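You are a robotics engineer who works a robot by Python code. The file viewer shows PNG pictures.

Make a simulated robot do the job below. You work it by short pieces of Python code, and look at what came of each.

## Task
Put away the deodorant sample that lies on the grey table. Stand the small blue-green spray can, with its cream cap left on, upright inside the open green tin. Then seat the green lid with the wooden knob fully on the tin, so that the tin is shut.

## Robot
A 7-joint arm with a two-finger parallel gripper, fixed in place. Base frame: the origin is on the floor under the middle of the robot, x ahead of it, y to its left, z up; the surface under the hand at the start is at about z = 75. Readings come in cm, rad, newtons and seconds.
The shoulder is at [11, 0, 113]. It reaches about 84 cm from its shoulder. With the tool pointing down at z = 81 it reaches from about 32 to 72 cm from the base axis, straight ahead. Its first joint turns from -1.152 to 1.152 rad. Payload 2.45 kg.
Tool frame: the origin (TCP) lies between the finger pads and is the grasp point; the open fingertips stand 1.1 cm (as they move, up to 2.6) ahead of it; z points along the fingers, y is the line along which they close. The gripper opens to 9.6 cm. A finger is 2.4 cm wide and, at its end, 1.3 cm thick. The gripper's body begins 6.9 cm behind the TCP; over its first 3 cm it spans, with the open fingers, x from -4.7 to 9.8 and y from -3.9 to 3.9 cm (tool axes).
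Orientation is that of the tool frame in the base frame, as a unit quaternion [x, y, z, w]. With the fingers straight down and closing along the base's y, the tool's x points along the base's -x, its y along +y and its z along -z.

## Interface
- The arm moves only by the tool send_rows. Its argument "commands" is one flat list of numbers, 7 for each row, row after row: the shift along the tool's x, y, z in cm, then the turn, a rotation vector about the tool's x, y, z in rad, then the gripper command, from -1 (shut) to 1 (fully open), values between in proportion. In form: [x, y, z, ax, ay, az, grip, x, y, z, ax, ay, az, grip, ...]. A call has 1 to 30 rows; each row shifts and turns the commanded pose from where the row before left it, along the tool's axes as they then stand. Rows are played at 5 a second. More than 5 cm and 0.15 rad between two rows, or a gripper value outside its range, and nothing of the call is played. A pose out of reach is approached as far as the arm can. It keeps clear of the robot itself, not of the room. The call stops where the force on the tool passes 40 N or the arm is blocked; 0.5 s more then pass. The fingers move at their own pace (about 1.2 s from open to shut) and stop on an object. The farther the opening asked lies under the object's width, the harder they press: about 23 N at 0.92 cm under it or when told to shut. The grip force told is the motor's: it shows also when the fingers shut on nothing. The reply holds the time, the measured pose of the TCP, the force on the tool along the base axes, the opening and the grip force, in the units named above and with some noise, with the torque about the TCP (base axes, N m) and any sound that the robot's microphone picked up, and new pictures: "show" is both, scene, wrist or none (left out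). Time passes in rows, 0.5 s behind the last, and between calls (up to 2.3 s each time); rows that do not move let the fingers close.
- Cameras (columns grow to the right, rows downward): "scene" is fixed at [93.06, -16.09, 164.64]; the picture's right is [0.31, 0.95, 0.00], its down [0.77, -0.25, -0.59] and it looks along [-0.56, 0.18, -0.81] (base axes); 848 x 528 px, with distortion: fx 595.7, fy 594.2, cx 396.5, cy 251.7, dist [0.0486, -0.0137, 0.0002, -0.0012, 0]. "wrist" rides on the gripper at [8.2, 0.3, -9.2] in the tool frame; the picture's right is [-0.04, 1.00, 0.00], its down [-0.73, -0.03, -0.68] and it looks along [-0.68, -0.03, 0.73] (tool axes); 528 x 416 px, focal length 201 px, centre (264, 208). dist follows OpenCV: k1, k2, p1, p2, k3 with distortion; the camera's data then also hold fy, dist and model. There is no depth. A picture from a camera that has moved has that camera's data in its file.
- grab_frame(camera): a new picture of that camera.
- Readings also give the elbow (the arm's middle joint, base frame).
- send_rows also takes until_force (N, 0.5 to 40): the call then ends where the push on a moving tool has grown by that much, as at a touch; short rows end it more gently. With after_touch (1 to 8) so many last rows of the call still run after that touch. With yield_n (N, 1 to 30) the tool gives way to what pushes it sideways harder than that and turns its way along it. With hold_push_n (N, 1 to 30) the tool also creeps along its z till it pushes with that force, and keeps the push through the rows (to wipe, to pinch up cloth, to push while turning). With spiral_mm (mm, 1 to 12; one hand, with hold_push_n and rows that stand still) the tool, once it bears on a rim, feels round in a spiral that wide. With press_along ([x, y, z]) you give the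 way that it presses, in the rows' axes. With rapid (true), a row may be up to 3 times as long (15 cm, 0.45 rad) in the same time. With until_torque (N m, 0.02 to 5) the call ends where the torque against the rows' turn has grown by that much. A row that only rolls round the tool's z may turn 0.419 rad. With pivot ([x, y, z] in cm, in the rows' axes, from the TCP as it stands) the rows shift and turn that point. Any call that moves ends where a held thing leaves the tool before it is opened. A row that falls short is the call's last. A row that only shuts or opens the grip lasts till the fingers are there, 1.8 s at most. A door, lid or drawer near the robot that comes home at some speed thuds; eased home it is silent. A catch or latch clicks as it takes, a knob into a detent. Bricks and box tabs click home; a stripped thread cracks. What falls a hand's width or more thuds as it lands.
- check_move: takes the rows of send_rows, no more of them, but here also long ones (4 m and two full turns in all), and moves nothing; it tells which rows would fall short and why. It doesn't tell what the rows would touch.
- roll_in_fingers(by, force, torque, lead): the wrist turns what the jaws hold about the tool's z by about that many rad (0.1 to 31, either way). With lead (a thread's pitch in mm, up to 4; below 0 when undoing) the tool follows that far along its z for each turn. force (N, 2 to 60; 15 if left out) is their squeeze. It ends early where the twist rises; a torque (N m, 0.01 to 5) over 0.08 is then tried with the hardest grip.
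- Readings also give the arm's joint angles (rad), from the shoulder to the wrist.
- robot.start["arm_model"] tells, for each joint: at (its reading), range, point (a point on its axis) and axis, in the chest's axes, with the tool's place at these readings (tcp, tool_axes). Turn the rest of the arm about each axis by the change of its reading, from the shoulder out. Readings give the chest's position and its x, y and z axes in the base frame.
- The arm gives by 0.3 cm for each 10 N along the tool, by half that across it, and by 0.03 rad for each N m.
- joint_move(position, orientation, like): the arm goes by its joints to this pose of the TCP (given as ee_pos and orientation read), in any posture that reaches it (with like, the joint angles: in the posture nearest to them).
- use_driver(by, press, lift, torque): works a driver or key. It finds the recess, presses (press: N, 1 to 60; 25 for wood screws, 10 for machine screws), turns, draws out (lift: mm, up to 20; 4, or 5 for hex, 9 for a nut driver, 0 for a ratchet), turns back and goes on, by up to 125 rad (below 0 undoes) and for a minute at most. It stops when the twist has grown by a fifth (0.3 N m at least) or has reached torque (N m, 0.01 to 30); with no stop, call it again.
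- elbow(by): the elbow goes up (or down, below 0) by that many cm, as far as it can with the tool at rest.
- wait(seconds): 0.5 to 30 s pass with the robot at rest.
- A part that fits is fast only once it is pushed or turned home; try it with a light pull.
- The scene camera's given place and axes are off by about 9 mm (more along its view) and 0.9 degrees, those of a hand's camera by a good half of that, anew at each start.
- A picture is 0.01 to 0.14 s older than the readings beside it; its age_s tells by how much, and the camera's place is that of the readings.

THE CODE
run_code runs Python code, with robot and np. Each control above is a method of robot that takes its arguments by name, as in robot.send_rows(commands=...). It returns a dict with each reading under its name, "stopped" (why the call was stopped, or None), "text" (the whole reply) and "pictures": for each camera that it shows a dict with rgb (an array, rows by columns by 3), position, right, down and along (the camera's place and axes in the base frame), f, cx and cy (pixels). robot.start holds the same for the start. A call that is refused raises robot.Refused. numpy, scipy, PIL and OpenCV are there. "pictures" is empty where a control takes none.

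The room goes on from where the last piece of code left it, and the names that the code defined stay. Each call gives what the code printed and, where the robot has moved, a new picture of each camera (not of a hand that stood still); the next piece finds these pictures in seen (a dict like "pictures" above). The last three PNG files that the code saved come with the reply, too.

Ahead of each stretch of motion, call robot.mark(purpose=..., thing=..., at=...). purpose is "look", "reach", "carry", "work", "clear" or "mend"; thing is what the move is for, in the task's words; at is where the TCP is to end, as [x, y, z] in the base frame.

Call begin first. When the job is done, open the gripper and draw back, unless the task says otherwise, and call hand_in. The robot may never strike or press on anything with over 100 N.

Request:
begin()

```text
The code runs in /workdir/runs/start0.
t: 0.0
ee_pos: [36.89, 29.65, 117.89]
orientation: [0.0, 1.0, 0.001, 0.0]
ft_force: [-0.2, -0.7, -0.2]
moment: [0.01, 0.01, -0.02]
width: 9.59
grip_force: 0.1
joint angles: [-0.857, 0.222, -0.005, 1.585, 0.002, 1.335, 0.852]
elbow: [17.28, 7.35, 143.8]
chest position: [11.08, -0.01, 112.94]
chest axes: [[1.0, 0.0, 0.0], [0.0, 1.0, 0.0], [0.0, 0.0, 1.0]]
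at 0 s; pictures: scene, wrist
```

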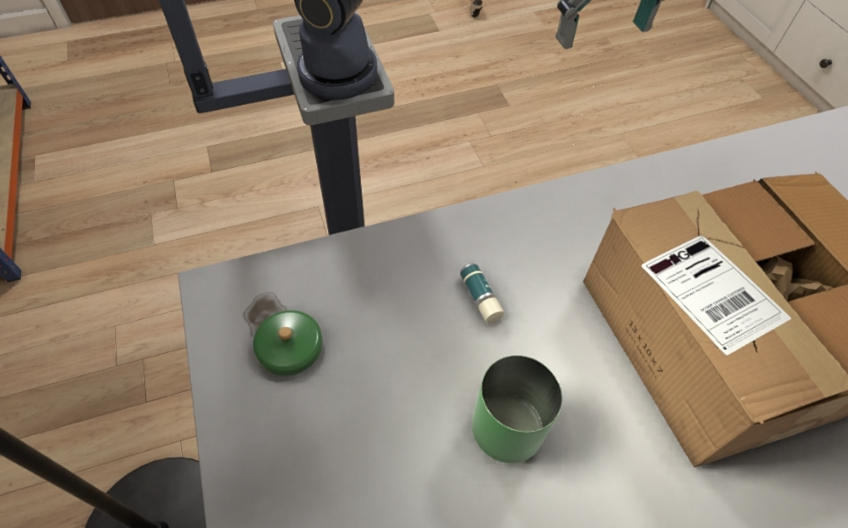

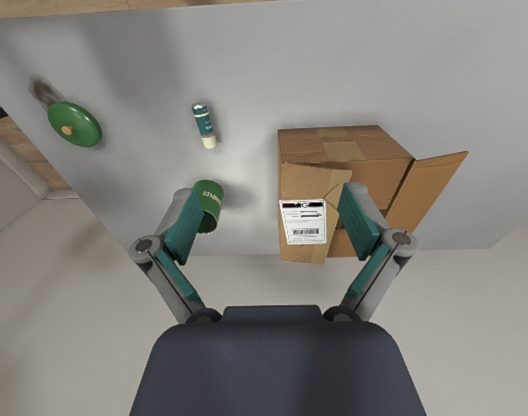

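```python
import cv2, pickle
from PIL import Image
st=robot.start
print(st.keys())
print(st['arm_model'])
for k,p in st['pictures'].items():
    print(k,{a:b for a,b in p.items() if a!='rgb'})
def crop(p,x0,y0,x1,y1,s,name):
    im=Image.fromarray(np.asarray(p['rgb']).astype(np.uint8)).crop((x0,y0,x1,y1)).resize(((x1-x0)*s,(y1-y0)*s),Image.BICUBIC)
    im.save(name)
S0=st['pictures']['scene'];W0=st['pictures']['wrist']
crop(S0,440,240,590,480,5,'a.png')
crop(S0,230,280,340,390,8,'b.png')
crop(W0,20,60,250,250,5,'c.png')
```

```text
dict_keys(['stopped', 'text', 't', 'ee_pos', 'orientation', 'ft_force', 'moment', 'width', 'grip_force', 'joint angles', 'elbow', 'chest position', 'chest axes', 'pictures', 'arm_model'])
{'at': [-0.85765, 0.22148, -0.00541, 1.58406, 0.00105, 1.33588, 0.85207], 'range': [[-1.11701, 1.11701], [-1.46608, 2.05949], [-2.56563, 2.56563], [0.03491, 2.56563], [-2.86234, 2.86234], [-2.00713, 2.00713], [-3.00197, 3.00197]], 'point': [[0.0, 0.0, -11.6], [0.0, 0.0, 0.0], [1.39, 1.61, 9.44], [6.42, 7.4, 30.84], [12.94, 14.86, 31.33], [25.9, 29.67, 26.62], [25.9, 29.67, 20.12]], 'axis': [[0.0, 0.0, -1.0], [-0.7563, 0.6542, 0.0], [0.1437, 0.1662, 0.9756], [-0.7529, 0.6581, -0.0012], [0.6403, 0.7321, -0.2326], [-0.7528, 0.6583, -0.0001], [0.0002, 0.0001, -1.0]], 'slides': [False, False, False, False, False, False, False], 'tcp': [25.9, 29.68, 4.96], 'tool_axes': [[-1.0, -0.0001, -0.0002], [-0.0001, 1.0, 0.0001], [0.0002, 0.0001, -1.0]]}
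scene {'position': array([ 93.06, -16.09, 164.64]), 'right': array([0.3121, 0.95  , 0.    ]), 'down': array([ 0.7678, -0.2523, -0.5889]), 'along': array([-0.5595,  0.1838, -0.8082]), 'f': 595.7, 'cx': 396.5, 'cy': 251.7, 'fy': 594.2, 'dist': array([ 0.0486, -0.0137,  0.0002, -0.0012,  0.    ]), 'model': 'radial', 'age_s': 0.048}
wrist {'position': array([ 28.64,  30.17, 127.1 ]), 'right': array([ 4.050e-02,  9.992e-01, -4.000e-04]), 'down': array([ 0.7336, -0.0295,  0.6789]), 'along': array([ 0.6784, -0.0279, -0.7342]), 'f': 201.0, 'cx': 264.0, 'cy': 208.0, 'age_s': 0.03}
at 0 s; pictures: a.png, b.png, c.png
```

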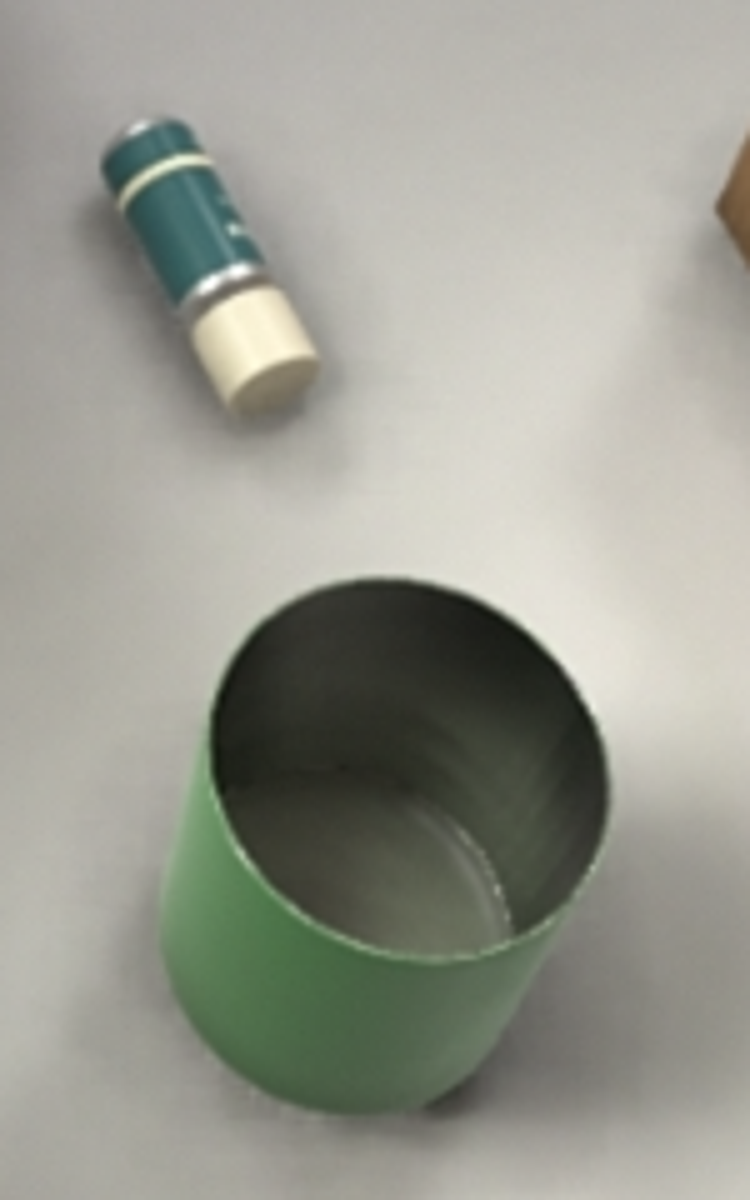

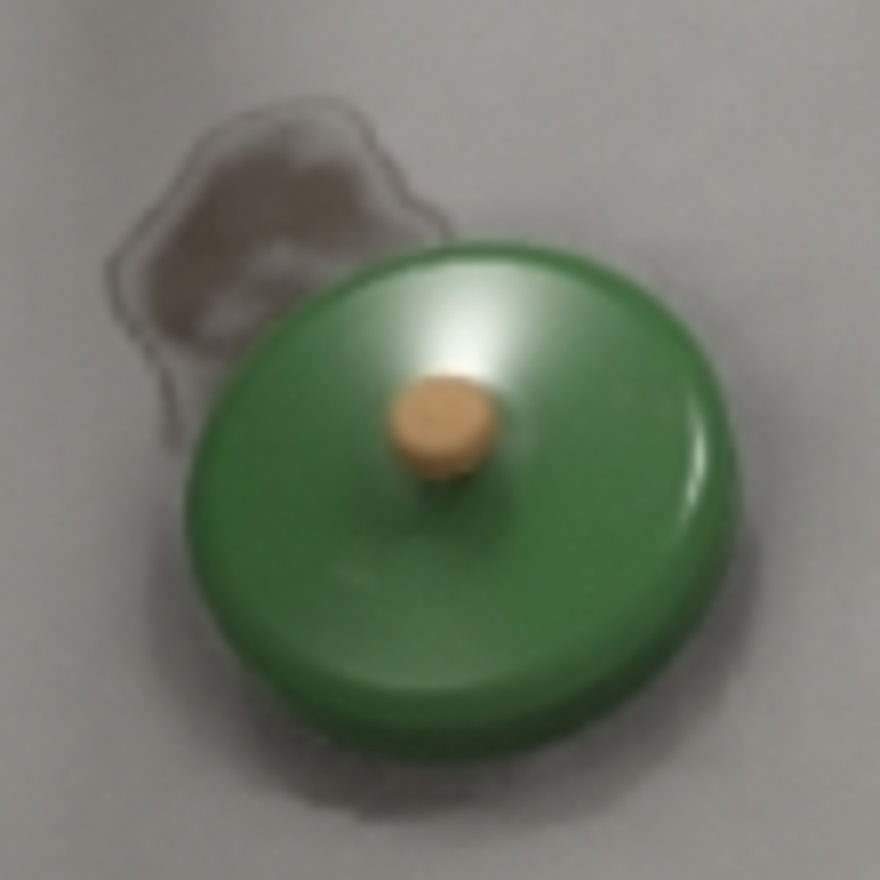

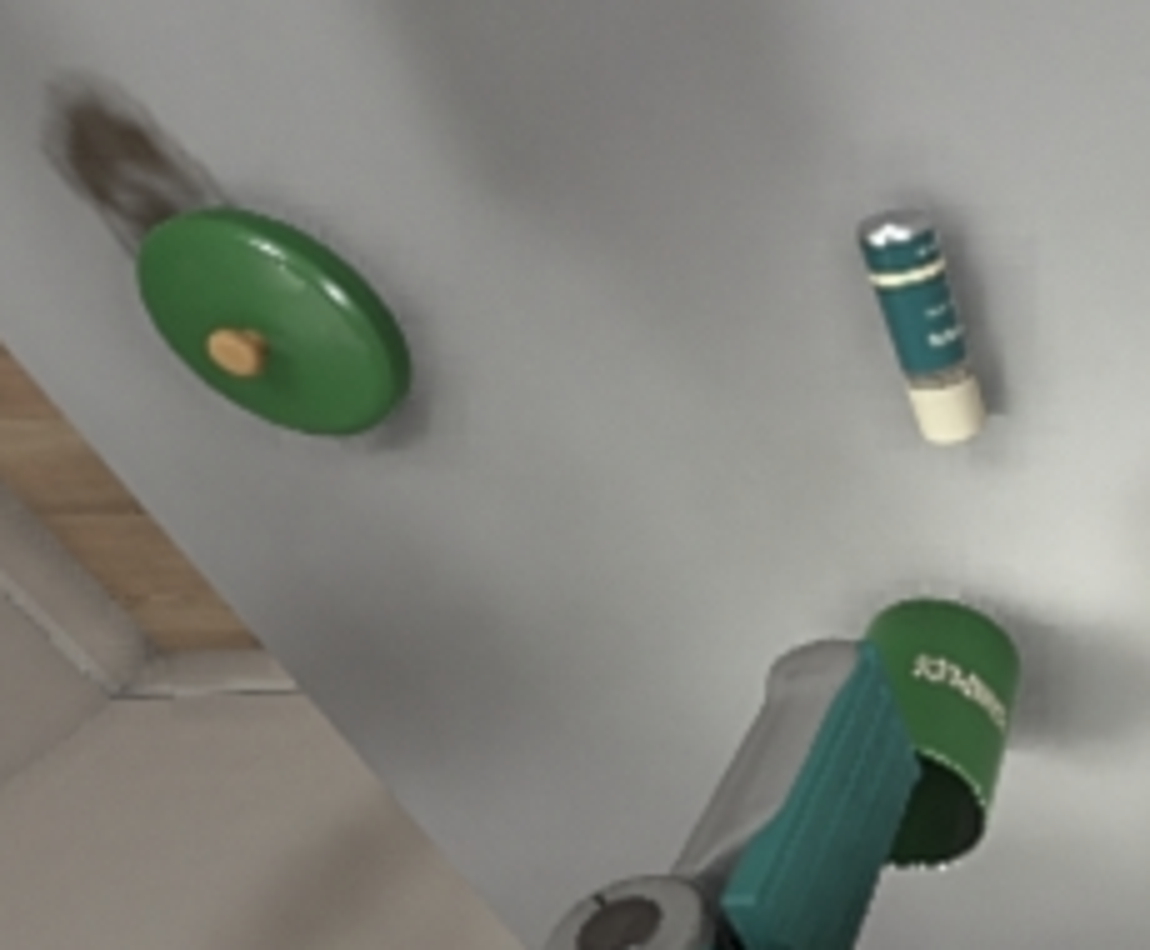

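```python
from scipy.spatial.transform import Rotation as Rot
from scipy.optimize import least_squares
def ray(p,u,v):
    if 'dist' in p:
        K=np.array([[p['f'],0,p['cx']],[0,p.get('fy',p['f']),p['cy']],[0,0,1]])
        x,y=cv2.undistortPoints(np.array([[[u,v]]],float),K,np.array(p['dist']))[0,0]
    else:
        x=(u-p['cx'])/p['f'];y=(v-p['cy'])/p['f']
    d=np.array(p['along'])+x*np.array(p['right'])+y*np.array(p['down'])
    return np.array(p['position'],float),d/np.linalg.norm(d)
def onz(p,u,v,z):
    o,d=ray(p,u,v);return o+d*(z-o[2])/d[2]
def proj(p,X):
    X=np.atleast_2d(np.array(X,float))-p['position']
    C=np.stack([X@p['right'],X@p['down'],X@p['along']],1)
    K=np.array([[p['f'],0,p['cx']],[0,p.get('fy',p['f']),p['cy']],[0,0,1]])
    return cv2.projectPoints(C,np.zeros(3),np.zeros(3),K,np.array(p.get('dist',np.zeros(5)),float))[0][:,0]
def tri(*rs):
    A=np.zeros((3,3));b=np.zeros(3)
    for o,d in rs:
        M=np.eye(3)-np.outer(d,d);A+=M;b+=M@o
    X=np.linalg.solve(A,b)
    return X,[np.linalg.norm(np.cross(X-o,d)) for o,d in rs]
np.set_printoptions(precision=3,suppress=True,linewidth=150)
print('knob',tri(ray(S0,230+442/8,280+418/8),ray(W0,20+233/5,60+353/5)))
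print('cap',tri(ray(S0,440+272/5,240+385/5),ray(W0,20+952/5,60+425/5)))
print('canbottom',tri(ray(S0,440+145/5,240+150/5),ray(W0,20+897/5,60+230/5)))
print('box corner',tri(ray(S0,584,281),ray(W0,278,129)))
print('stain',tri(ray(S0,230+310/8,280+98/8),ray(W0,20+93/5,60+75/5)))
for z in (75,76.6):
    print(onz(S0,440+272/5,240+385/5,z),onz(S0,440+145/5,240+150/5,z))
rim=[(385,577),(300,601),(240,660),(211,735),(222,810),(260,880),(340,940),(430,960),(520,935),(585,865),(610,790),(590,705),(530,630),(460,590)]
def circ(P):
    A=np.c_[2*P[:,0],2*P[:,1],np.ones(len(P))];s=np.linalg.lstsq(A,(P[:,:2]**2).sum(1),rcond=None)[0]
    r=np.sqrt(s[2]+s[0]**2+s[1]**2);return s[:2],r,np.std(np.linalg.norm(P[:,:2]-s[:2],axis=1))
for z in (84,85,86,87,88,89):
    print(z,circ(np.array([onz(S0,440+u/5,240+v/5,z) for u,v in rim])))
bot=[(162,940),(180,1000),(225,1060),(290,1100),(360,1113),(430,1100),(490,1055)]
print(circ(np.array([onz(S0,440+u/5,240+v/5,75) for u,v in bot])))
lid=[(186,520),(215,410),(300,305),(400,255),(490,240),(600,268),(700,360),(740,490)]
for z in (76,77):print(circ(np.array([onz(S0,230+u/8,280+v/8,z) for u,v in lid])))
for uv in [(584,281),(695,466),(180,273),(848,107),(205,527)]:print(onz(S0,*uv,75))
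```

```text
knob (array([ 44.972, -18.036,  80.039]), [np.float64(0.9843606108391643), np.float64(0.9843606108391812)])
cap (array([51.15 , 15.137, 78.013]), [np.float64(0.3097517437943149), np.float64(0.30975174379432086)])
canbottom (array([41.529, 14.698, 78.545]), [np.float64(0.5285366978199468), np.float64(0.5285366978199524)])
box corner (array([48.496, 33.003, 76.768]), [np.float64(0.17871263233569204), np.float64(0.17871263233568851)])
stain (array([ 34.351, -19.267,  76.397]), [np.float64(1.0190501117445123), np.float64(1.0190501117445094)])
[49.511 15.958 75.   ] [39.048 15.545 75.   ]
[50.289 15.386 76.6  ] [40.012 14.98  76.6  ]
84 (array([66.359, 11.456]), np.float64(5.647826465300688), np.float64(0.10656130478937906))
85 (array([66.69 , 11.114]), np.float64(5.577788934729058), np.float64(0.1052398600375248))
86 (array([67.022, 10.773]), np.float64(5.50775140415718), np.float64(0.10391841528567308))
87 (array([67.353, 10.431]), np.float64(5.437713873585302), np.float64(0.10259697053382072))
88 (array([67.684, 10.09 ]), np.float64(5.367676343013853), np.float64(0.10127552578196751))
89 (array([68.015,  9.748]), np.float64(5.297638812442474), np.float64(0.09995408103011338))
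(array([67.698, 10.174]), np.float64(5.482065353252804), np.float64(0.018801129873341746))
(array([ 43.292, -18.699]), np.float64(5.633921259861562), np.float64(0.09424331637428325))
(array([ 43.853, -18.669]), np.float64(5.570361678861005), np.float64(0.09318010206501152))
[47.665 34.169 75.   ]
[81.381 33.564 75.   ]
[ 23.352 -34.24   75.   ]
[ 24.492 111.242  75.   ]
[ 67.45  -35.401  75.   ]
at 0 s; pictures: none, as the robot has not moved
```

```python
from scipy.spatial.transform import Slerp
R_down=Rot.from_matrix(np.array([[-1,0,0],[0,1,0],[0,0,-1]],float))
def Rt(pitch_deg,yaw_deg=0):
    # pitch>0: fingers point toward -x (of the yawed frame)
    return Rot.from_euler('z',yaw_deg,degrees=True)*Rot.from_euler('y',pitch_deg,degrees=True)*R_down
print(Rt(40).as_matrix())
def g_of(w): return float(np.clip(w/9.6*2-1,-1,1))
def rows_from(p0,R0,poses):
    out=[];p=np.array(p0,float);R=R0
    for (q,Q,g) in poses:
        out+=list(R.inv().apply(np.array(q)-p))+list((R.inv()*Q).as_rotvec())+[g]
        p=np.array(q,float);R=Q
    return [float(x) for x in out]
last=st
def cur(): return np.array(last['ee_pos'],float),Rot.from_quat(last['orientation'])
p0,R0=cur()
plan=[([46.5,15.2,90],Rt(40,2),.4),([46.5,15.2,78.2],Rt(40,2),.4),([46.5,15,86],Rt(30,2),.4),([49,14,88],Rt(-10,8),.4),([51,13,85],Rt(-50,15),.4),([51,13,81.3],Rt(-50,15),.4),([52.5,13.4,83],Rt(0,15),.4),([52.5,13.4,98],Rt(0,15),.4),([67.7,10.1,98],Rt(0,10),.4),([67.7,10.1,83],Rt(0,10),.4),([67.7,10.1,95],Rt(0,10),.4),([44,-18.5,90],Rt(0,0),.4),([44,-18.5,80],Rt(0,0),.4)]
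print(robot.check_move(commands=rows_from(p0,R0,plan))['text'])
def avg(cam,n=6):
    fs=[robot.grab_frame(camera=cam) for _ in range(n)]
    ps=[f['pictures'][cam] for f in fs]
    p=dict(ps[-1]);p['rgb']=np.mean([np.asarray(q['rgb'],float) for q in ps],0)
    return p,fs
S0a,fs=avg('scene');W0a,fw=avg('wrist')
print(fw[0].keys());print(fw[0]['text']); print([ (f['pictures']['wrist']['position'],f['pictures']['wrist']['along']) for f in fw])
crop(W0a,100,150,440,350,4,'a.png')
crop(S0a,440,0,700,80,5,'b.png')
```

```text
[[-0.766  0.    -0.643]
 [ 0.     1.     0.   ]
 [ 0.643  0.    -0.766]]
every row is in reach
dict_keys(['stopped', 'text', 'taken', 'pictures'])
taken
[(array([ 28.64,  30.17, 127.1 ]), array([ 0.678, -0.028, -0.734])), (array([ 28.64,  30.17, 127.1 ]), array([ 0.678, -0.028, -0.734])), (array([ 28.64,  30.17, 127.1 ]), array([ 0.678, -0.028, -0.734])), (array([ 28.64,  30.17, 127.1 ]), array([ 0.678, -0.028, -0.734])), (array([ 28.64,  30.17, 127.1 ]), array([ 0.678, -0.028, -0.734])), (array([ 28.64,  30.17, 127.1 ]), array([ 0.678, -0.028, -0.734]))]
at 0 s; pictures: scene, wrist, a.png, b.png
```

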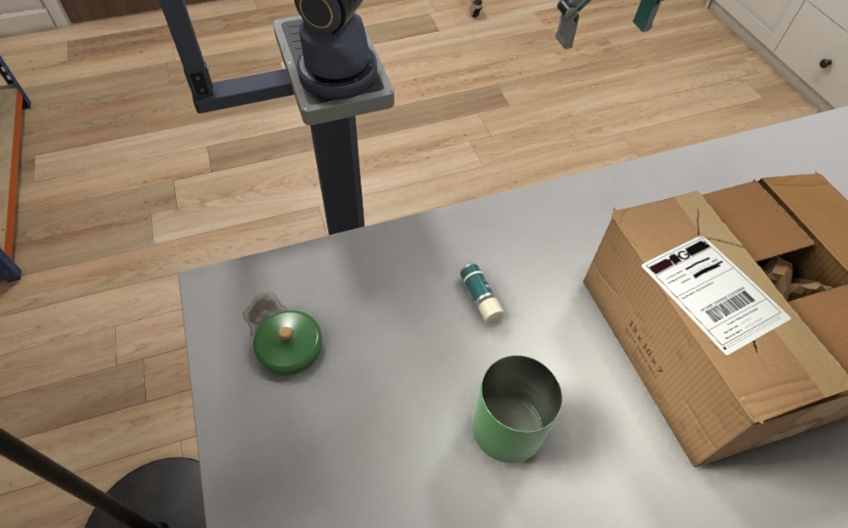

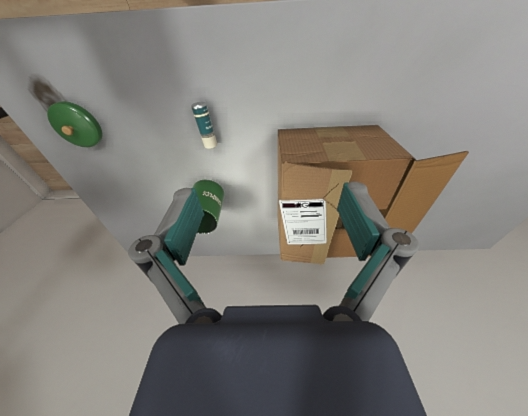

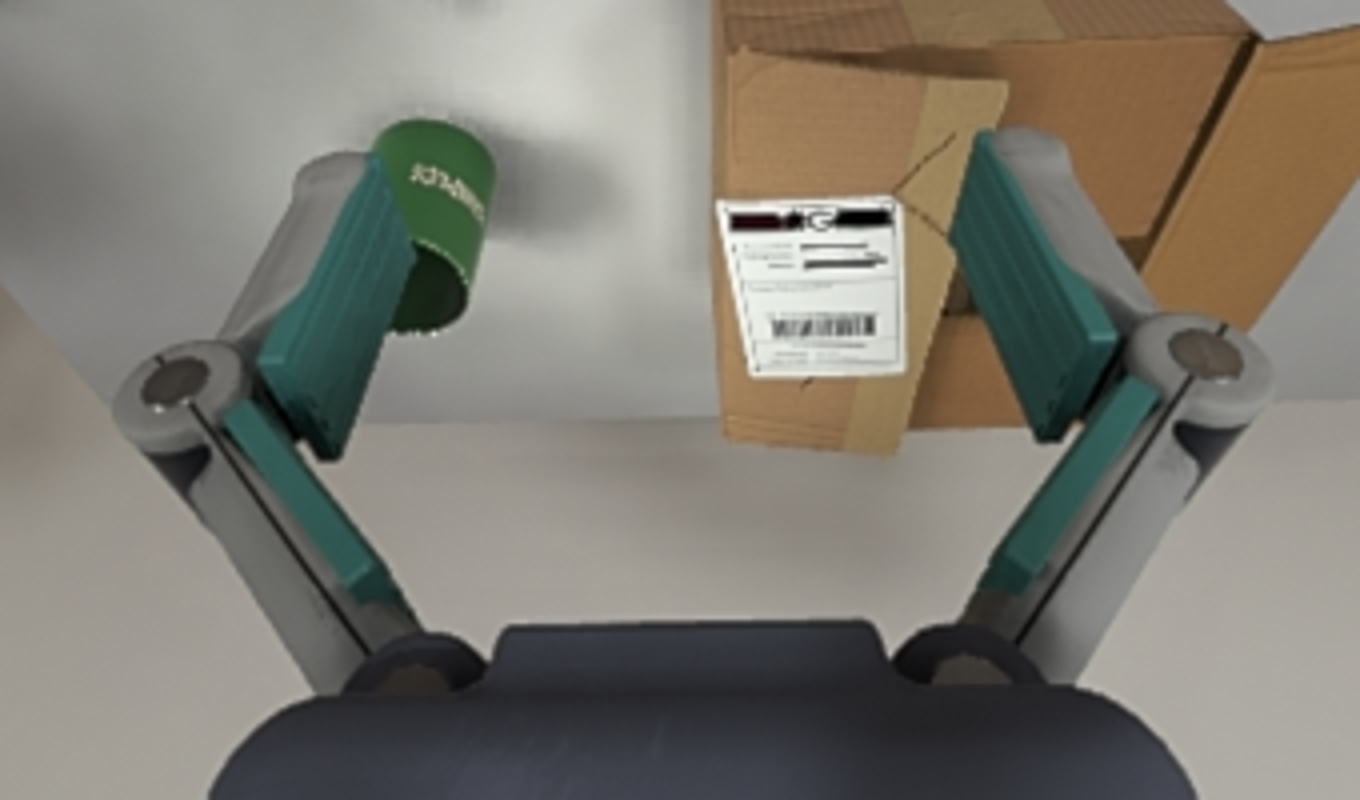

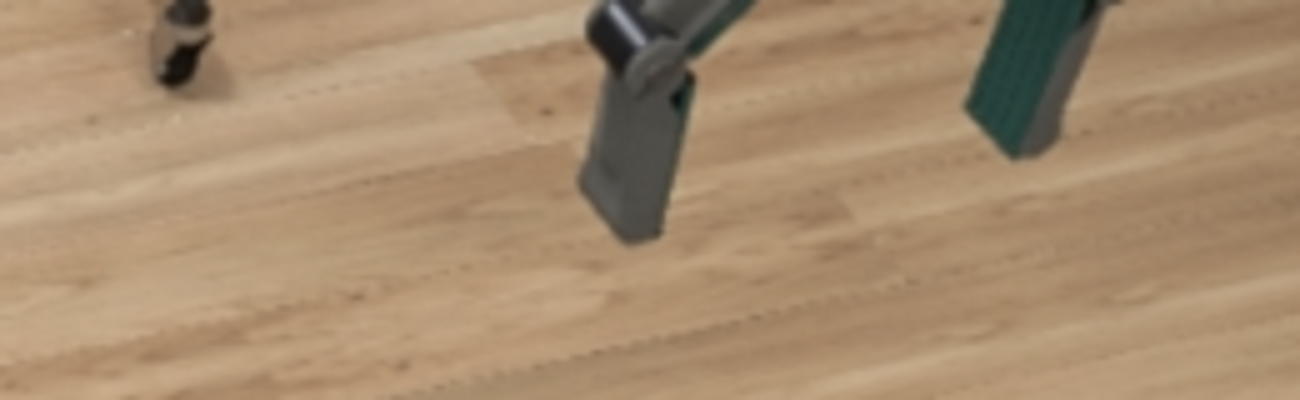

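```python
views=[dict(S=S0a,W=W0a,p=np.array(st['ee_pos']),R=Rot.from_quat(st['orientation']),w=st['width'])]
def ease(t,a=0.25):
    # trapezoid speed profile
    v=1/(1-a)
    return np.where(t<a,v*t*t/(2*a),np.where(t>1-a,1-v*(1-t)**2/(2*a),v*(t-a/2)))
def sample(fn,vmax=3.5,wmax=0.12,a=0.25):
    # fn(s)->(p,R,g), s in 0..1; resampled by normalised arc length
    ss=np.linspace(0,1,401);P=[fn(s) for s in ss]
    d=[max(np.linalg.norm(np.array(P[i+1][0])-P[i][0])/vmax,(P[i][1].inv()*P[i+1][1]).magnitude()/wmax,1e-9) for i in range(400)]
    L=np.r_[0,np.cumsum(d)];n=max(2,int(np.ceil(L[-1]/(1-a))))
    return [fn(float(np.interp(ease(np.array(k/n),a)*L[-1],L,ss))) for k in range(1,n+1)]
def bez(pts,s):
    pts=[np.array(p,float) for p in pts]
    while len(pts)>1: pts=[(1-s)*a+s*b for a,b in zip(pts[:-1],pts[1:])]
    return pts[0]
def sl(Ra,Rb,s): return Ra*Rot.from_rotvec((Ra.inv()*Rb).as_rotvec()*s)
def sm(s,a=0,b=1):
    t=np.clip((s-a)/(b-a),0,1);return t*t*(3-2*t)
def run(poses,**kw):
    global last
    p,R=cur()
    last=robot.send_rows(commands=rows_from(p,R,poses),**kw)
    print(last['text'])
    p,R=cur();print('n',len(poses),'err',p-poses[-1][0],(R*poses[-1][1].inv()).as_rotvec())
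    return last
def snap():
    p,R=cur();v=dict(S=avg('scene')[0],W=avg('wrist')[0],p=p,R=R,w=last['width']);views.append(v);return v
p0,R0=cur();p1=np.array([46.6,15.2,87.]);R1=Rt(40,2)
robot.mark(purpose='reach',thing='blue-green spray can',at=[46.6,15.2,78.3])
ps=sample(lambda s:(bez([p0,p1+[0,0,12],p1],s),sl(R0,R1,sm(s,0,.95)),g_of(9.6-3.1*sm(s,.2,.8))))
run(ps);v1=snap()
crop(v1['W'],164,110,364,310,5,'a.png')
```

```text
t: 3.3
ee_pos: [46.59, 15.03, 86.95]
orientation: [-0.016, 0.939, -0.007, -0.343]
ft_force: [-0.3, 1.1, 0.8]
moment: [0.04, -0.02, 0.02]
width: 6.54
grip_force: 0.1
joint angles: [-0.325, 1.129, -0.033, 1.3, 0.199, 1.401, 0.161]
elbow: [39.7, 9.56, 124.21]
joints allow a turn about the tool's z of: [3.316, -4.014]
chest position: [11.08, -0.01, 112.94]
chest axes: [[1.0, 0.0, 0.0], [0.0, 1.0, 0.0], [0.0, 0.0, 1.0]]
n 14 err [-0.01 -0.17 -0.05] [-0.002  0.002 -0.   ]
at 3 s; pictures: scene, wrist, a.png
```

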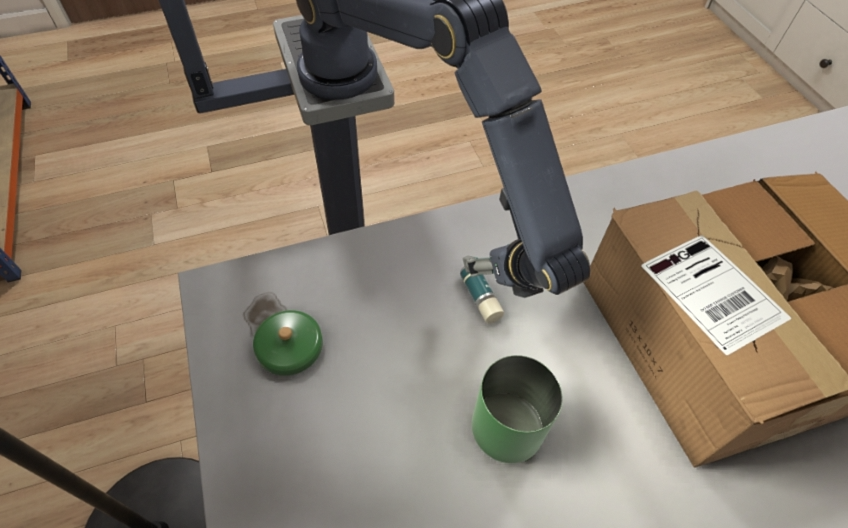

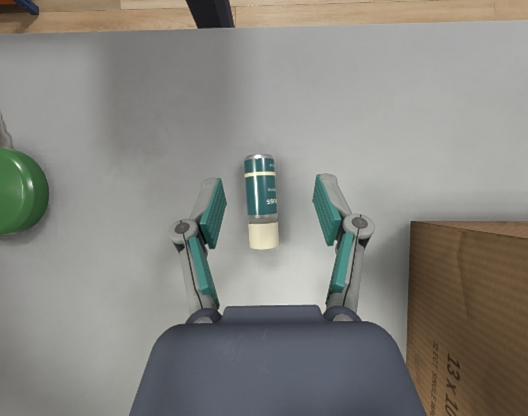

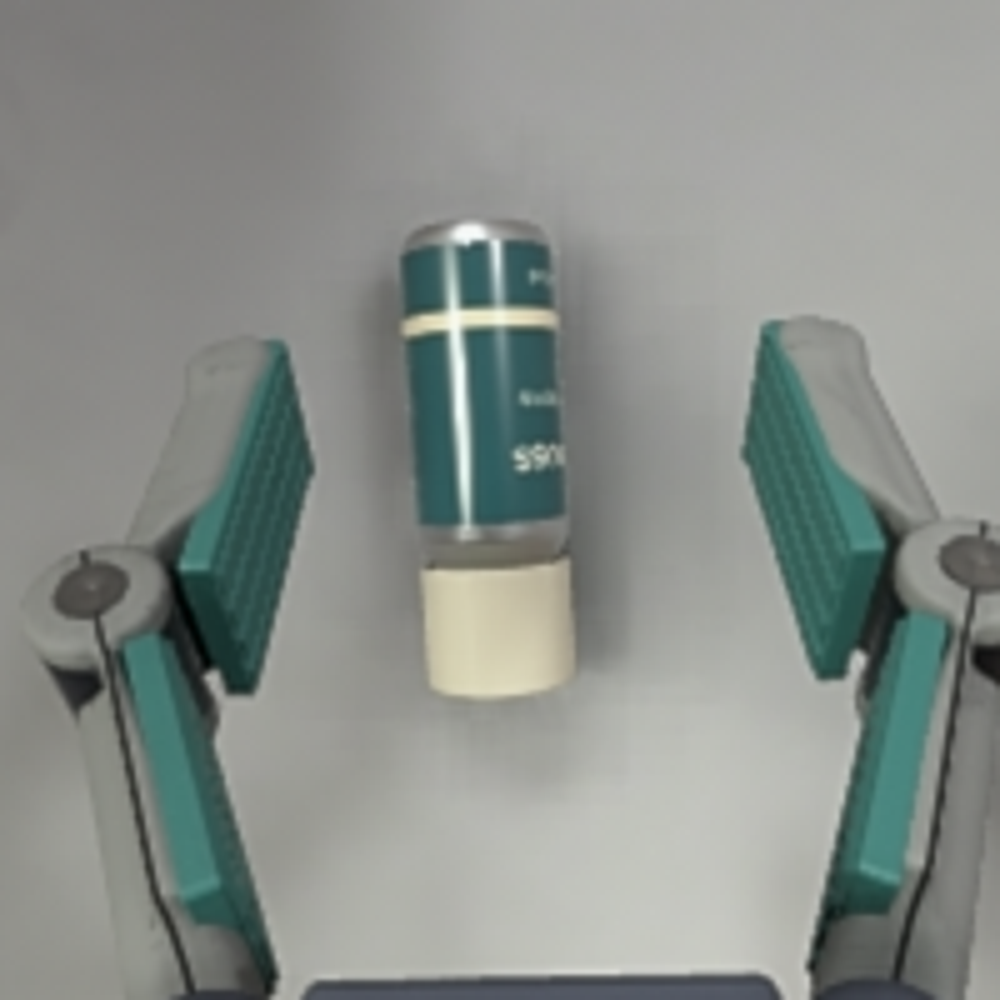

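```python
from PIL import ImageDraw
def tiles(lst,name,h=14,s=12,cols=4):
    n=len(lst);W=2*h*s
    out=Image.new('RGB',(cols*W,((n+cols-1)//cols)*W))
    for i,(p,u,v) in enumerate(lst):
        im=Image.fromarray(np.clip(p['rgb'],0,255).astype(np.uint8)).transform((W,W),Image.EXTENT,(u-h,v-h,u+h,v+h),Image.BICUBIC)
        d=ImageDraw.Draw(im);c=W//2
        for a,b in[((c-14,c),(c-5,c)),((c+5,c),(c+14,c)),((c,c-14),(c,c-5)),((c,c+5),(c,c+14))]:d.line([a,b],fill='red')
        d.text((4,4),f'{i}: {u},{v}',fill='yellow')
        out.paste(im,((i%cols)*W,(i//cols)*W))
    out.save(name)
W1=v1['W'];S1=v1['S']
tiles([(S0a,584,281),(W0a,278,129),(W1,411,221),(S0a,643,265),(W0a,279,200),(S0a,702,236),(W0a,325,199),(S0a,726,355),(W0a,287.5,244),(S0a,791,318),(W0a,326,243),(S0a,180,273)],'a.png')
for z in (76.7,77.5):
    a=onz(W1,164+477/5,110+228/5,z);b=onz(W1,164+503/5,110+683/5,z);print(a,b,np.linalg.norm(a-b), np.linalg.norm(onz(W1,164+421/5,110+570/5,z)-onz(W1,164+573/5,110+560/5,z)))
print(tri(ray(W0a,278,129),ray(W1,411,221)))
```

```text
[41.319 14.29  76.7  ] [51.482 14.927 76.7  ] 10.18234453557668 3.424277774206991
[41.489 14.334 77.5  ] [51.289 14.949 77.5  ] 9.819660847755602 3.3023088419111066
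(array([48.992, 32.834, 74.341]), [np.float64(0.3576900503104855), np.float64(0.3576900503104947)])
at 3 s; pictures: a.png
```

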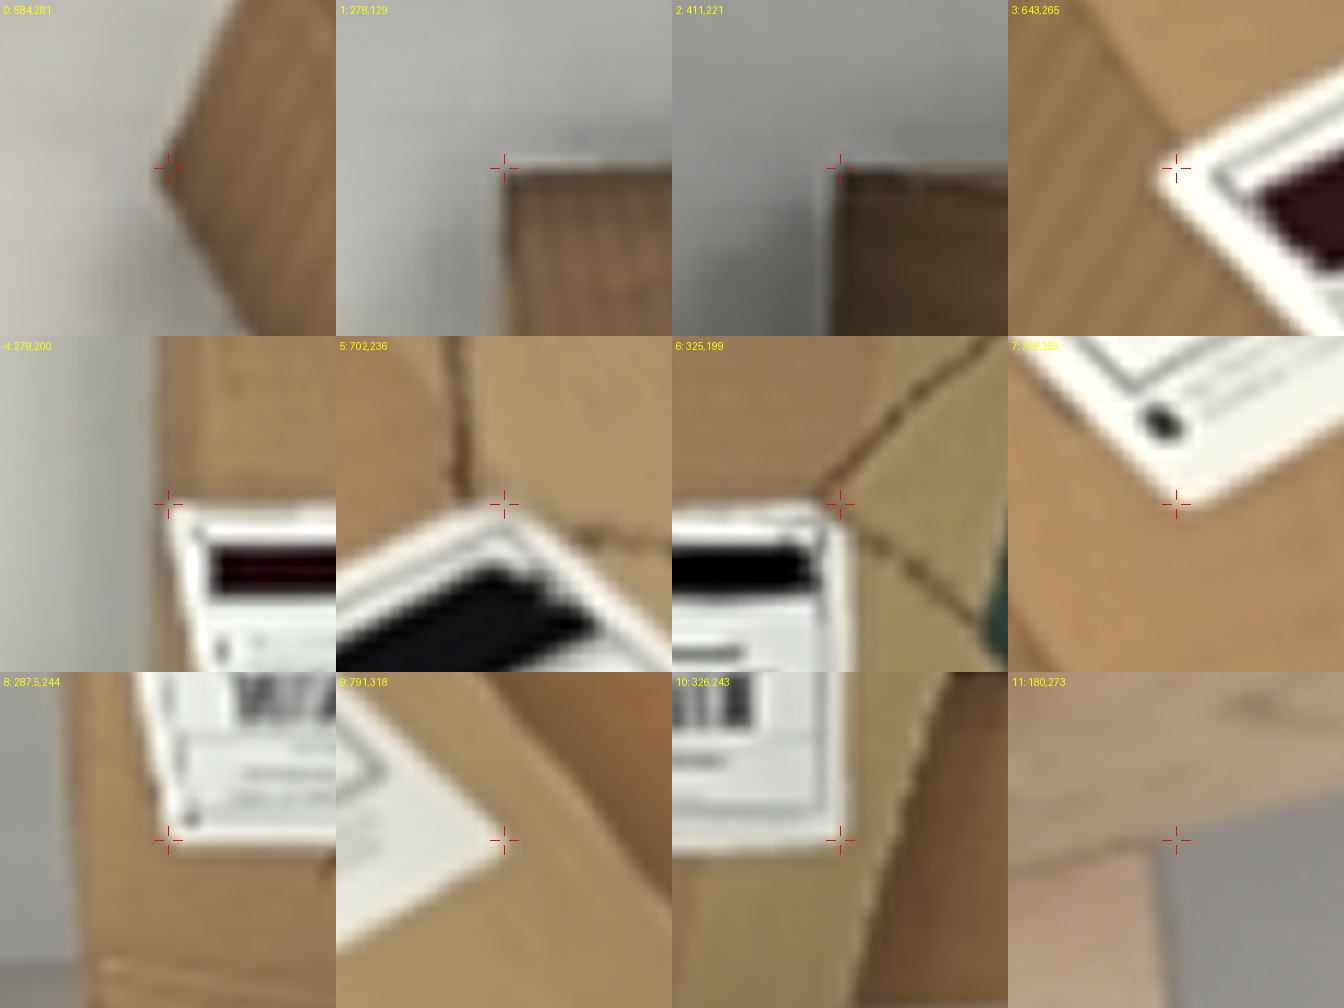

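```python
from scipy.ndimage import map_coordinates,gaussian_filter1d
def edge(p,u,v,n,feat,h=4):
    n=np.array(n,float);n/=np.linalg.norm(n);t=np.arange(-h,h+.01,.1)
    F=feat(np.asarray(p['rgb'],float))
    pr=map_coordinates(F,[v+t*n[1]-.5,u+t*n[0]-.5],order=1,mode='nearest')
    g=np.abs(gaussian_filter1d(pr,6,order=1));k=np.argmax(g)
    return (u+t[k]*n[0],v+t[k]*n[1])
RB=lambda I:I[...,0]-I[...,2]
nearS=[edge(S0a,u,273+(u-178)*(107-273)/(848-178),(0,1),RB) for u in (190,240,300,400,480,560,640,720,800)]
nearW0=[edge(W0a,u,18-u*18/270,(0,1),RB,3) for u in (10,50,100,150,190)]
nearW1=[edge(W1,u,34-u*14/528,(0,1),RB) for u in (10,80,150,260,340,420,510)]
leftS=[edge(S0a,178+(v-273)*27/254,v,(1,0),RB) for v in (290,330,380,430)]
leftW0=[edge(W0a,u,v,(1,-1),RB) for u,v in ((25,134),(40,152),(55,170))]
print(np.array(nearS).T,np.array(nearW0).T,np.array(nearW1).T,np.array(leftS).T,np.array(leftW0).T)
def adjS(p,e):
    q=dict(p);R=Rot.from_rotvec(e[3:])
    q['position']=p['position']+e[:3]
    for k in('right','down','along'):q[k]=R.apply(p[k])
    return q
def adjW(v,e):
    return adjS(v['W'],np.r_[v['R'].apply(e[:3]),v['R'].apply(e[3:])])
def cv(x0,y0,s,L):return np.array([(x0+u/s,y0+v/s) for u,v in L])
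pad0=cv(100,150,4,[(378,153),(416,258),(288,362),(340,460),(978,131),(950,238),(1090,335),(1038,441)])
pad1=cv(164,110,5,[(285,341),(315,466),(213,570),(251,693),(763,322),(741,450),(852,548),(815,678)])
def padpts(w,zt,hx,L): return np.array([(sx*hx,sy*w/2,z) for sy in(-1,1) for z in(zt,zt-L) for sx in(1,-1)])
def ring(c,ax,r,n=72):
    ax=np.array(ax,float);ax/=np.linalg.norm(ax);a=np.cross(ax,[0.3,0.8,0.5]);a/=np.linalg.norm(a);b=np.cross(ax,a);t=np.linspace(0,2*np.pi,n,endpoint=False)
    return np.array(c)+r*(np.outer(np.cos(t),a)+np.outer(np.sin(t),b))
from scipy.spatial import ConvexHull
def hulld(cam,X,obs):
    H=ConvexHull(proj(cam,X)).equations
    return (np.asarray(obs)@H[:,:2].T+H[:,2]).max(1)
def lined(cam,A,d,obs):
    n=np.cross(np.array(A)-cam['position'],d);n/=np.linalg.norm(n)
    return np.array([ray(cam,*o)[1]@n*cam['f'] for o in obs])
class Par:
    def __init__(s,**k): s.k={a:np.atleast_1d(np.array(b,float)) for a,b in k.items()}
    def vec(s): return np.concatenate(list(s.k.values()))
    def un(s,x):
        o={};i=0
        for a,b in s.k.items(): o[a]=x[i:i+len(b)];i+=len(b)
        return o
def solve(par,fn):
    r=least_squares(lambda x:np.concatenate([np.ravel(a) for a in fn(par.un(x)).values()]),par.vec(),loss='soft_l1',x_scale='jac',diff_step=None)
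    o=par.un(r.x);sd=par.un(np.sqrt(np.diag(np.linalg.pinv(r.jac.T@r.jac))))
    for k in o:print(k,o[k],'+-',sd[k])
    print({k:round(float(np.sqrt(np.mean(np.square(a)))),2) for k,a in fn(o).items()})
    return o
labS=[(640.8,265),(701.5,235.5),(726.5,356),(791.5,318.2)];labW=[(279,200),(325.5,198.7),(287,244.5),(326.5,243.8)]
capS=cv(440,240,5,[(194,335),(210,368),(228,402),(245,414),(275,412),(305,392),(320,360),(302,323),(284,292)])
capW1=cv(164,110,5,[(421,580),(424,630),(429,682),(460,695),(505,696),(550,690),(577,670),(575,620),(573,570)])
capW0=cv(20,60,5,[(910,398),(922,432),(950,443),(982,422),(977,388)])
bodS=cv(440,240,5,[(101,168),(135,232),(170,298),(195,130),(228,192),(260,255),(150,117),(118,135)])
bodW1=cv(164,110,5,[(401,260),(409,390),(418,515),(567,510),(556,280),(477,220)])
rimS=cv(440,240,5,rim);botS=cv(440,240,5,bot)
tinW0=cv(100,150,4,[(385,133),(425,119),(470,131),(495,170),(483,240),(469,300),(450,325),(415,333)])
def base_res(o):
    r={};S=adjS(S0a,o['eS']);Wa=adjW(views[0],o['eW']);Wb=adjW(views[1],o['eW']);zt=o['zt'][0]
    r['prior']=np.r_[o['eS'][:3]/.6,o['eS'][3:]/.01,o['eW'][:3]/.3,o['eW'][3:]/.006,(zt-75)/.5,(o['pad'][0]-1.1)/.1,(o['pad'][2]-1.15)/.1]
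    r['pad0']=proj(Wa,views[0]['p']+views[0]['R'].apply(padpts(9.59,o['pad'][0],*o['pad'][2:])))-pad0
    r['pad1']=proj(Wb,views[1]['p']+views[1]['R'].apply(padpts(6.54,o['pad'][1],*o['pad'][2:])))-pad1
    B=np.r_[o['box'],zt+.05]
    r['box']=np.r_[proj(S,B)-(582.8,281.7),proj(Wa,B)-(277.7,129.2),proj(Wb,B)-(410.4,221)]/.7
    L=o['lab'].reshape(4,3);r['lab']=np.r_[proj(S,L)-labS,proj(Wa,L)-labW]/.7
    C=np.r_[o['tab'][:2],zt];a=o['tab'][2];d1=[-np.sin(a),np.cos(a),0];d2=[np.cos(a),np.sin(a),0]
    r['edges']=np.r_[lined(S,C,d1,nearS),lined(Wa,C,d1,nearW0),lined(Wb,C,d1,nearW1),lined(S,C,d2,leftS),lined(Wa,C,d2,leftW0)]/.7
    x,y,a,Ln,rc=o['can'];ax=np.array([np.cos(a),np.sin(a),0]);b=np.array([x,y,zt+rc])
    X=np.r_[ring(b,ax,rc-.25),ring(b+.3*ax,ax,rc),ring(b+Ln*ax,ax,rc)]
    r['can']=np.r_[hulld(S,X,np.r_[capS,bodS]),hulld(Wb,X,np.r_[capW1,bodW1]),hulld(Wa,X,capW0)]/.7
    x,y,rt,h=o['tin'];top=ring([x,y,zt+h],[0,0,1],rt);X=np.r_[top,ring([x,y,zt],[0,0,1],rt)]
    r['tin']=np.r_[hulld(S,top,rimS),hulld(S,X,botS),hulld(Wa,X,tinW0)]/.7
    r['knob']=np.r_[proj(S,o['knob'])-(230+442/8,280+418/8),proj(Wa,o['knob'])-(20+233/5,60+353/5)]
    return r
par=Par(eS=np.zeros(6),eW=np.zeros(6),zt=75,pad=[1.1,2,1.2,4],box=[48.5,33],lab=np.ravel([tri(ray(S0a,*a),ray(W0a,*b))[0] for a,b in zip(labS,labW)]),tab=[23.4,-34.2,0],can=[41.3,14.3,.06,10,1.7],tin=[67.7,10.1,5.4,12.7],knob=[45,-18,79])
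o=solve(par,base_res)
```

```text
[[190.    240.    300.    400.    480.    560.    640.    720.    800.   ]
 [269.727 257.539 242.573 217.897 197.976 177.855 157.834 137.813 117.793]] [[ 10.     50.    100.    150.    190.   ]
 [ 18.133  15.567  12.133   9.      5.933]] [[ 10.     80.    150.    260.    340.    420.    510.   ]
 [ 33.735  31.779  30.023  27.006  24.985  22.764  20.377]] [[179.807 184.359 190.074 195.789]
 [290.    330.    380.    430.   ]] [[ 25.     40.212  55.495]
 [134.    151.788 169.505]]
eS [ 0.078  0.396 -1.894 -0.009 -0.002  0.007] +- [0.404 0.472 0.385 0.004 0.004 0.005]
eW [ 0.384 -0.373 -0.182  0.001  0.011  0.011] +- [0.058 0.047 0.109 0.002 0.003 0.004]
zt [74.344] +- [0.147]
pad [1.053 2.285 1.11  4.227] +- [0.107 0.116 0.024 0.051]
box [48.435 32.101] +- [0.152 0.143]
lab [57.563 31.588 92.32  56.435 41.484 93.795 73.396 33.866 92.829 71.696 43.989 94.183] +- [0.188 0.143 0.223 0.209 0.16  0.225 0.227 0.22  0.28  0.248 0.218 0.264]
tab [ 24.441 -35.255  -0.007] +- [0.32  0.216 0.006]
can [40.808 13.671  0.058 10.396  1.747] +- [0.117 0.062 0.008 0.097 0.022]
tin [68.299  9.063  5.249 13.216] +- [0.167 0.159 0.042 0.214]
knob [ 44.58  -19.334  78.469] +- [0.259 0.201 0.331]
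{'prior': 1.27, 'pad0': 0.75, 'pad1': 0.95, 'box': 0.66, 'lab': 0.2, 'edges': 0.21, 'can': 0.49, 'tin': 0.82, 'knob': 0.17}
at 3 s; pictures: none, as the robot has not moved
```

```python
p0,R0=cur();p1=np.array([46.9,14.03,77.8]);R1=Rt(40,3.3)
robot.mark(purpose='reach',thing='blue-green spray can',at=list(p1))
ps=sample(lambda s:(bez([p0,p1+[0,0,4.5],p1],s),sl(R0,R1,sm(s,0,.6)),g_of(6.5)),vmax=2.0)
run(ps);v2=snap()
crop(v2['W'],164,100,374,310,5,'a.png')
```

```text
t: 5.1
ee_pos: [47.16, 14.31, 77.97]
orientation: [-0.028, 0.939, -0.009, -0.341]
ft_force: [-0.2, 0.6, 0.3]
moment: [-0.03, 0.0, -0.01]
width: 6.54
grip_force: 0.1
joint angles: [-0.309, 1.367, -0.028, 1.136, 0.183, 1.328, 0.124]
elbow: [41.53, 9.68, 116.78]
joints allow a turn about the tool's z of: [3.316, -3.665]
chest position: [11.08, -0.01, 112.94]
chest axes: [[1.0, 0.0, 0.0], [0.0, 1.0, 0.0], [0.0, 0.0, 1.0]]
n 7 err [0.26 0.28 0.17] [ 0.002 -0.001  0.001]
at 5 s; pictures: scene, wrist, a.png
```

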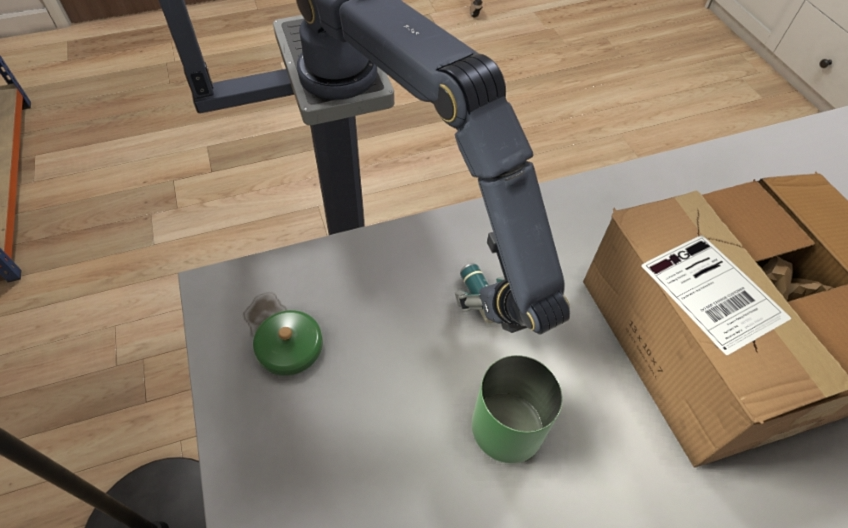

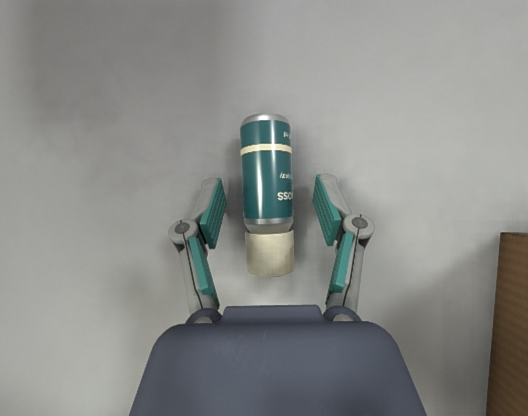

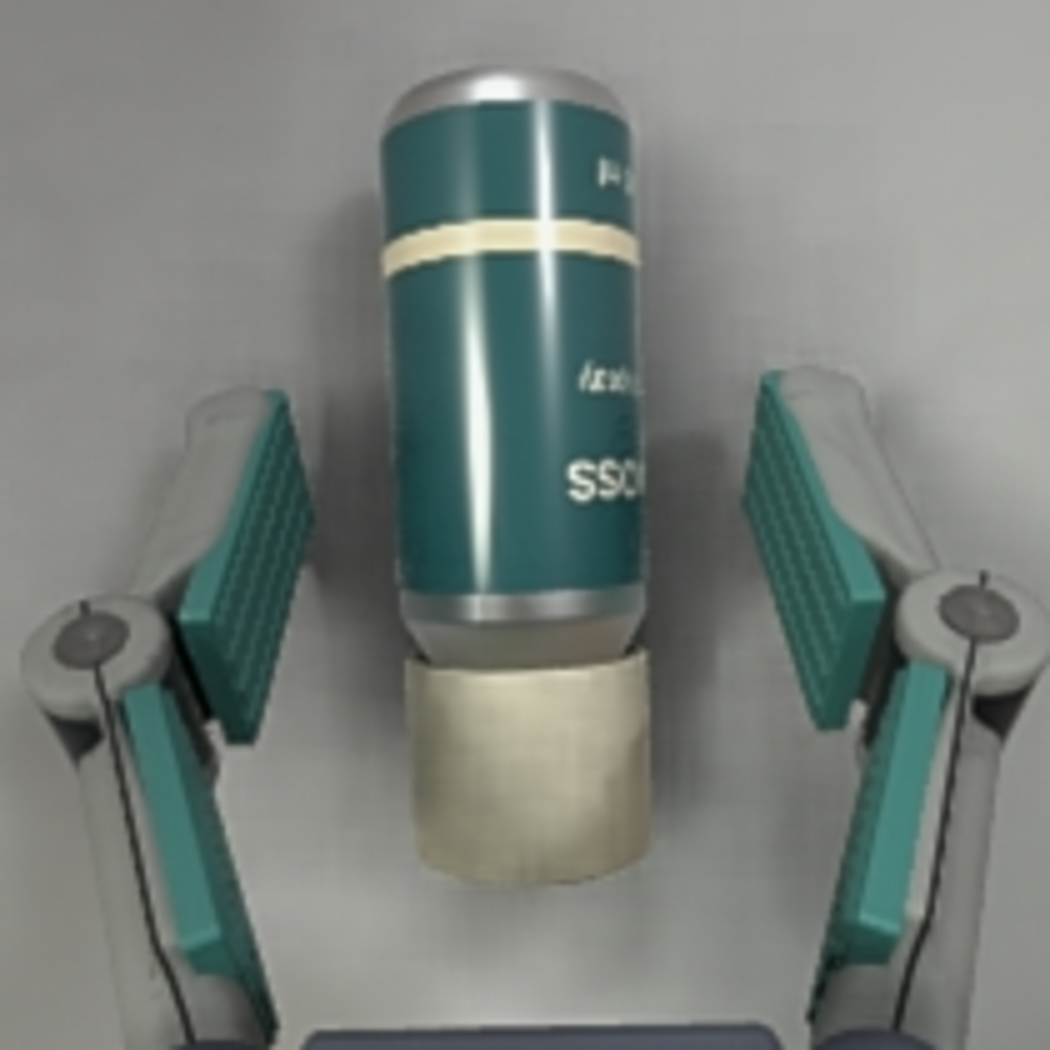

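```python
canW2=cv(164,100,5,[(380,150),(386,300),(394,450),(401,590),(408,680),(414,790),(420,860),(470,882),(535,886),(600,878),(649,848),(650,750),(650,665),(647,560),(641,270),(637,140),(505,65)])
def res2(o):
    r=base_res(o);zt=o['zt'][0]
    x,y,a,Ln,rc=o['can'];ax=np.array([np.cos(a),np.sin(a),0]);b=np.array([x,y,zt+rc])
    X=np.r_[ring(b,ax,rc-.25),ring(b+.3*ax,ax,rc),ring(b+Ln*ax,ax,rc)]
    Wc=adjS(adjW(views[2],o['eW']),np.r_[o['d2'],0,0,0])
    r['can2']=hulld(Wc,X,canW2)/.7;r['d2']=o['d2']/.06
    return r
o2=solve(Par(**o,d2=np.zeros(3)),res2)
print(v2['W']['position'],v2['p']+v2['R'].apply([8.2,.3,-9.2]), v1['R'].inv().apply(v1['W']['position']-v1['p']),v2['R'].inv().apply(v2['W']['position']-v2['p']),views[0]['R'].inv().apply(W0['position']-views[0]['p']))
```

```text
eS [-0.037  0.461 -1.875 -0.009 -0.002  0.007] +- [0.392 0.474 0.378 0.004 0.004 0.005]
eW [ 0.388 -0.367 -0.166  0.002  0.01   0.011] +- [0.056 0.044 0.105 0.002 0.003 0.004]
zt [74.395] +- [0.134]
pad [1.058 2.29  1.11  4.223] +- [0.103 0.112 0.024 0.051]
box [48.438 32.06 ] +- [0.144 0.143]
lab [57.549 31.569 92.364 56.422 41.453 93.834 73.364 33.843 92.885 71.666 43.952 94.234] +- [0.176 0.139 0.217 0.195 0.157 0.219 0.211 0.212 0.272 0.232 0.21  0.256]
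tab [ 24.467 -35.208  -0.007] +- [0.297 0.209 0.005]
can [40.8   13.665  0.058 10.398  1.753] +- [0.099 0.049 0.006 0.086 0.017]
tin [68.277  9.064  5.242 13.235] +- [0.155 0.148 0.042 0.214]
knob [ 44.578 -19.303  78.527] +- [0.249 0.195 0.326]
d2 [ 0.005  0.014 -0.027] +- [0.043 0.037 0.061]
{'prior': 1.26, 'pad0': 0.76, 'pad1': 0.95, 'box': 0.75, 'lab': 0.2, 'edges': 0.19, 'can': 0.51, 'tin': 0.82, 'knob': 0.17, 'can2': 0.73, 'd2': 0.3}
[46.44 14.53 90.21] [46.758 14.56  90.289] [ 8.24   0.481 -9.025] [ 8.395  0.289 -8.935] [ 8.25   0.538 -9.209]
at 5 s; pictures: none, as the robot has not moved
```

```python
cmd=[np.array([47.02,14.23,77.88]),Rt(40,3.3)]
def run(poses,**kw):
    global last,cmd
    last=robot.send_rows(commands=rows_from(cmd[0],cmd[1],poses),**kw)
    print('\n'.join(l for l in last['text'].split('\n') if not l.startswith('chest')))
    p,R=cur();print('n',len(poses),'stopped',last['stopped'],'err',p-poses[-1][0],(R*poses[-1][1].inv()).as_rotvec())
    cmd=[np.array(poses[-1][0],float),poses[-1][1]] if not last['stopped'] else [p,R]
    return last
pg=np.array([46.9,14.03,77.62]);Rg=Rt(40,3.3)
robot.mark(purpose='reach',thing='blue-green spray can',at=list(pg))
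run([(pg,Rg,g_of(4.8)),(pg,Rg,g_of(3.2)),(pg,Rg,g_of(2.3))])
v3=snap();crop(v3['W'],164,100,374,310,5,'a.png')
```

```text
t: 6.5
ee_pos: [46.83, 14.01, 77.72]
orientation: [-0.028, 0.939, -0.011, -0.342]
ft_force: [0.2, -0.4, 3.7]
mean force: [-0.31, -1.37, 2.85]
moment: [-0.02, 0.01, -0.02]
width: 3.48
grip_force: 21.5
joint angles: [-0.305, 1.368, -0.03, 1.143, 0.182, 1.319, 0.12]
elbow: [41.79, 9.67, 116.58]
joints allow a turn about the tool's z of: [3.316, -3.665]
n 3 stopped None err [-0.07 -0.02  0.1 ] [-0.002  0.     0.003]
at 7 s; pictures: scene, wrist, a.png
```

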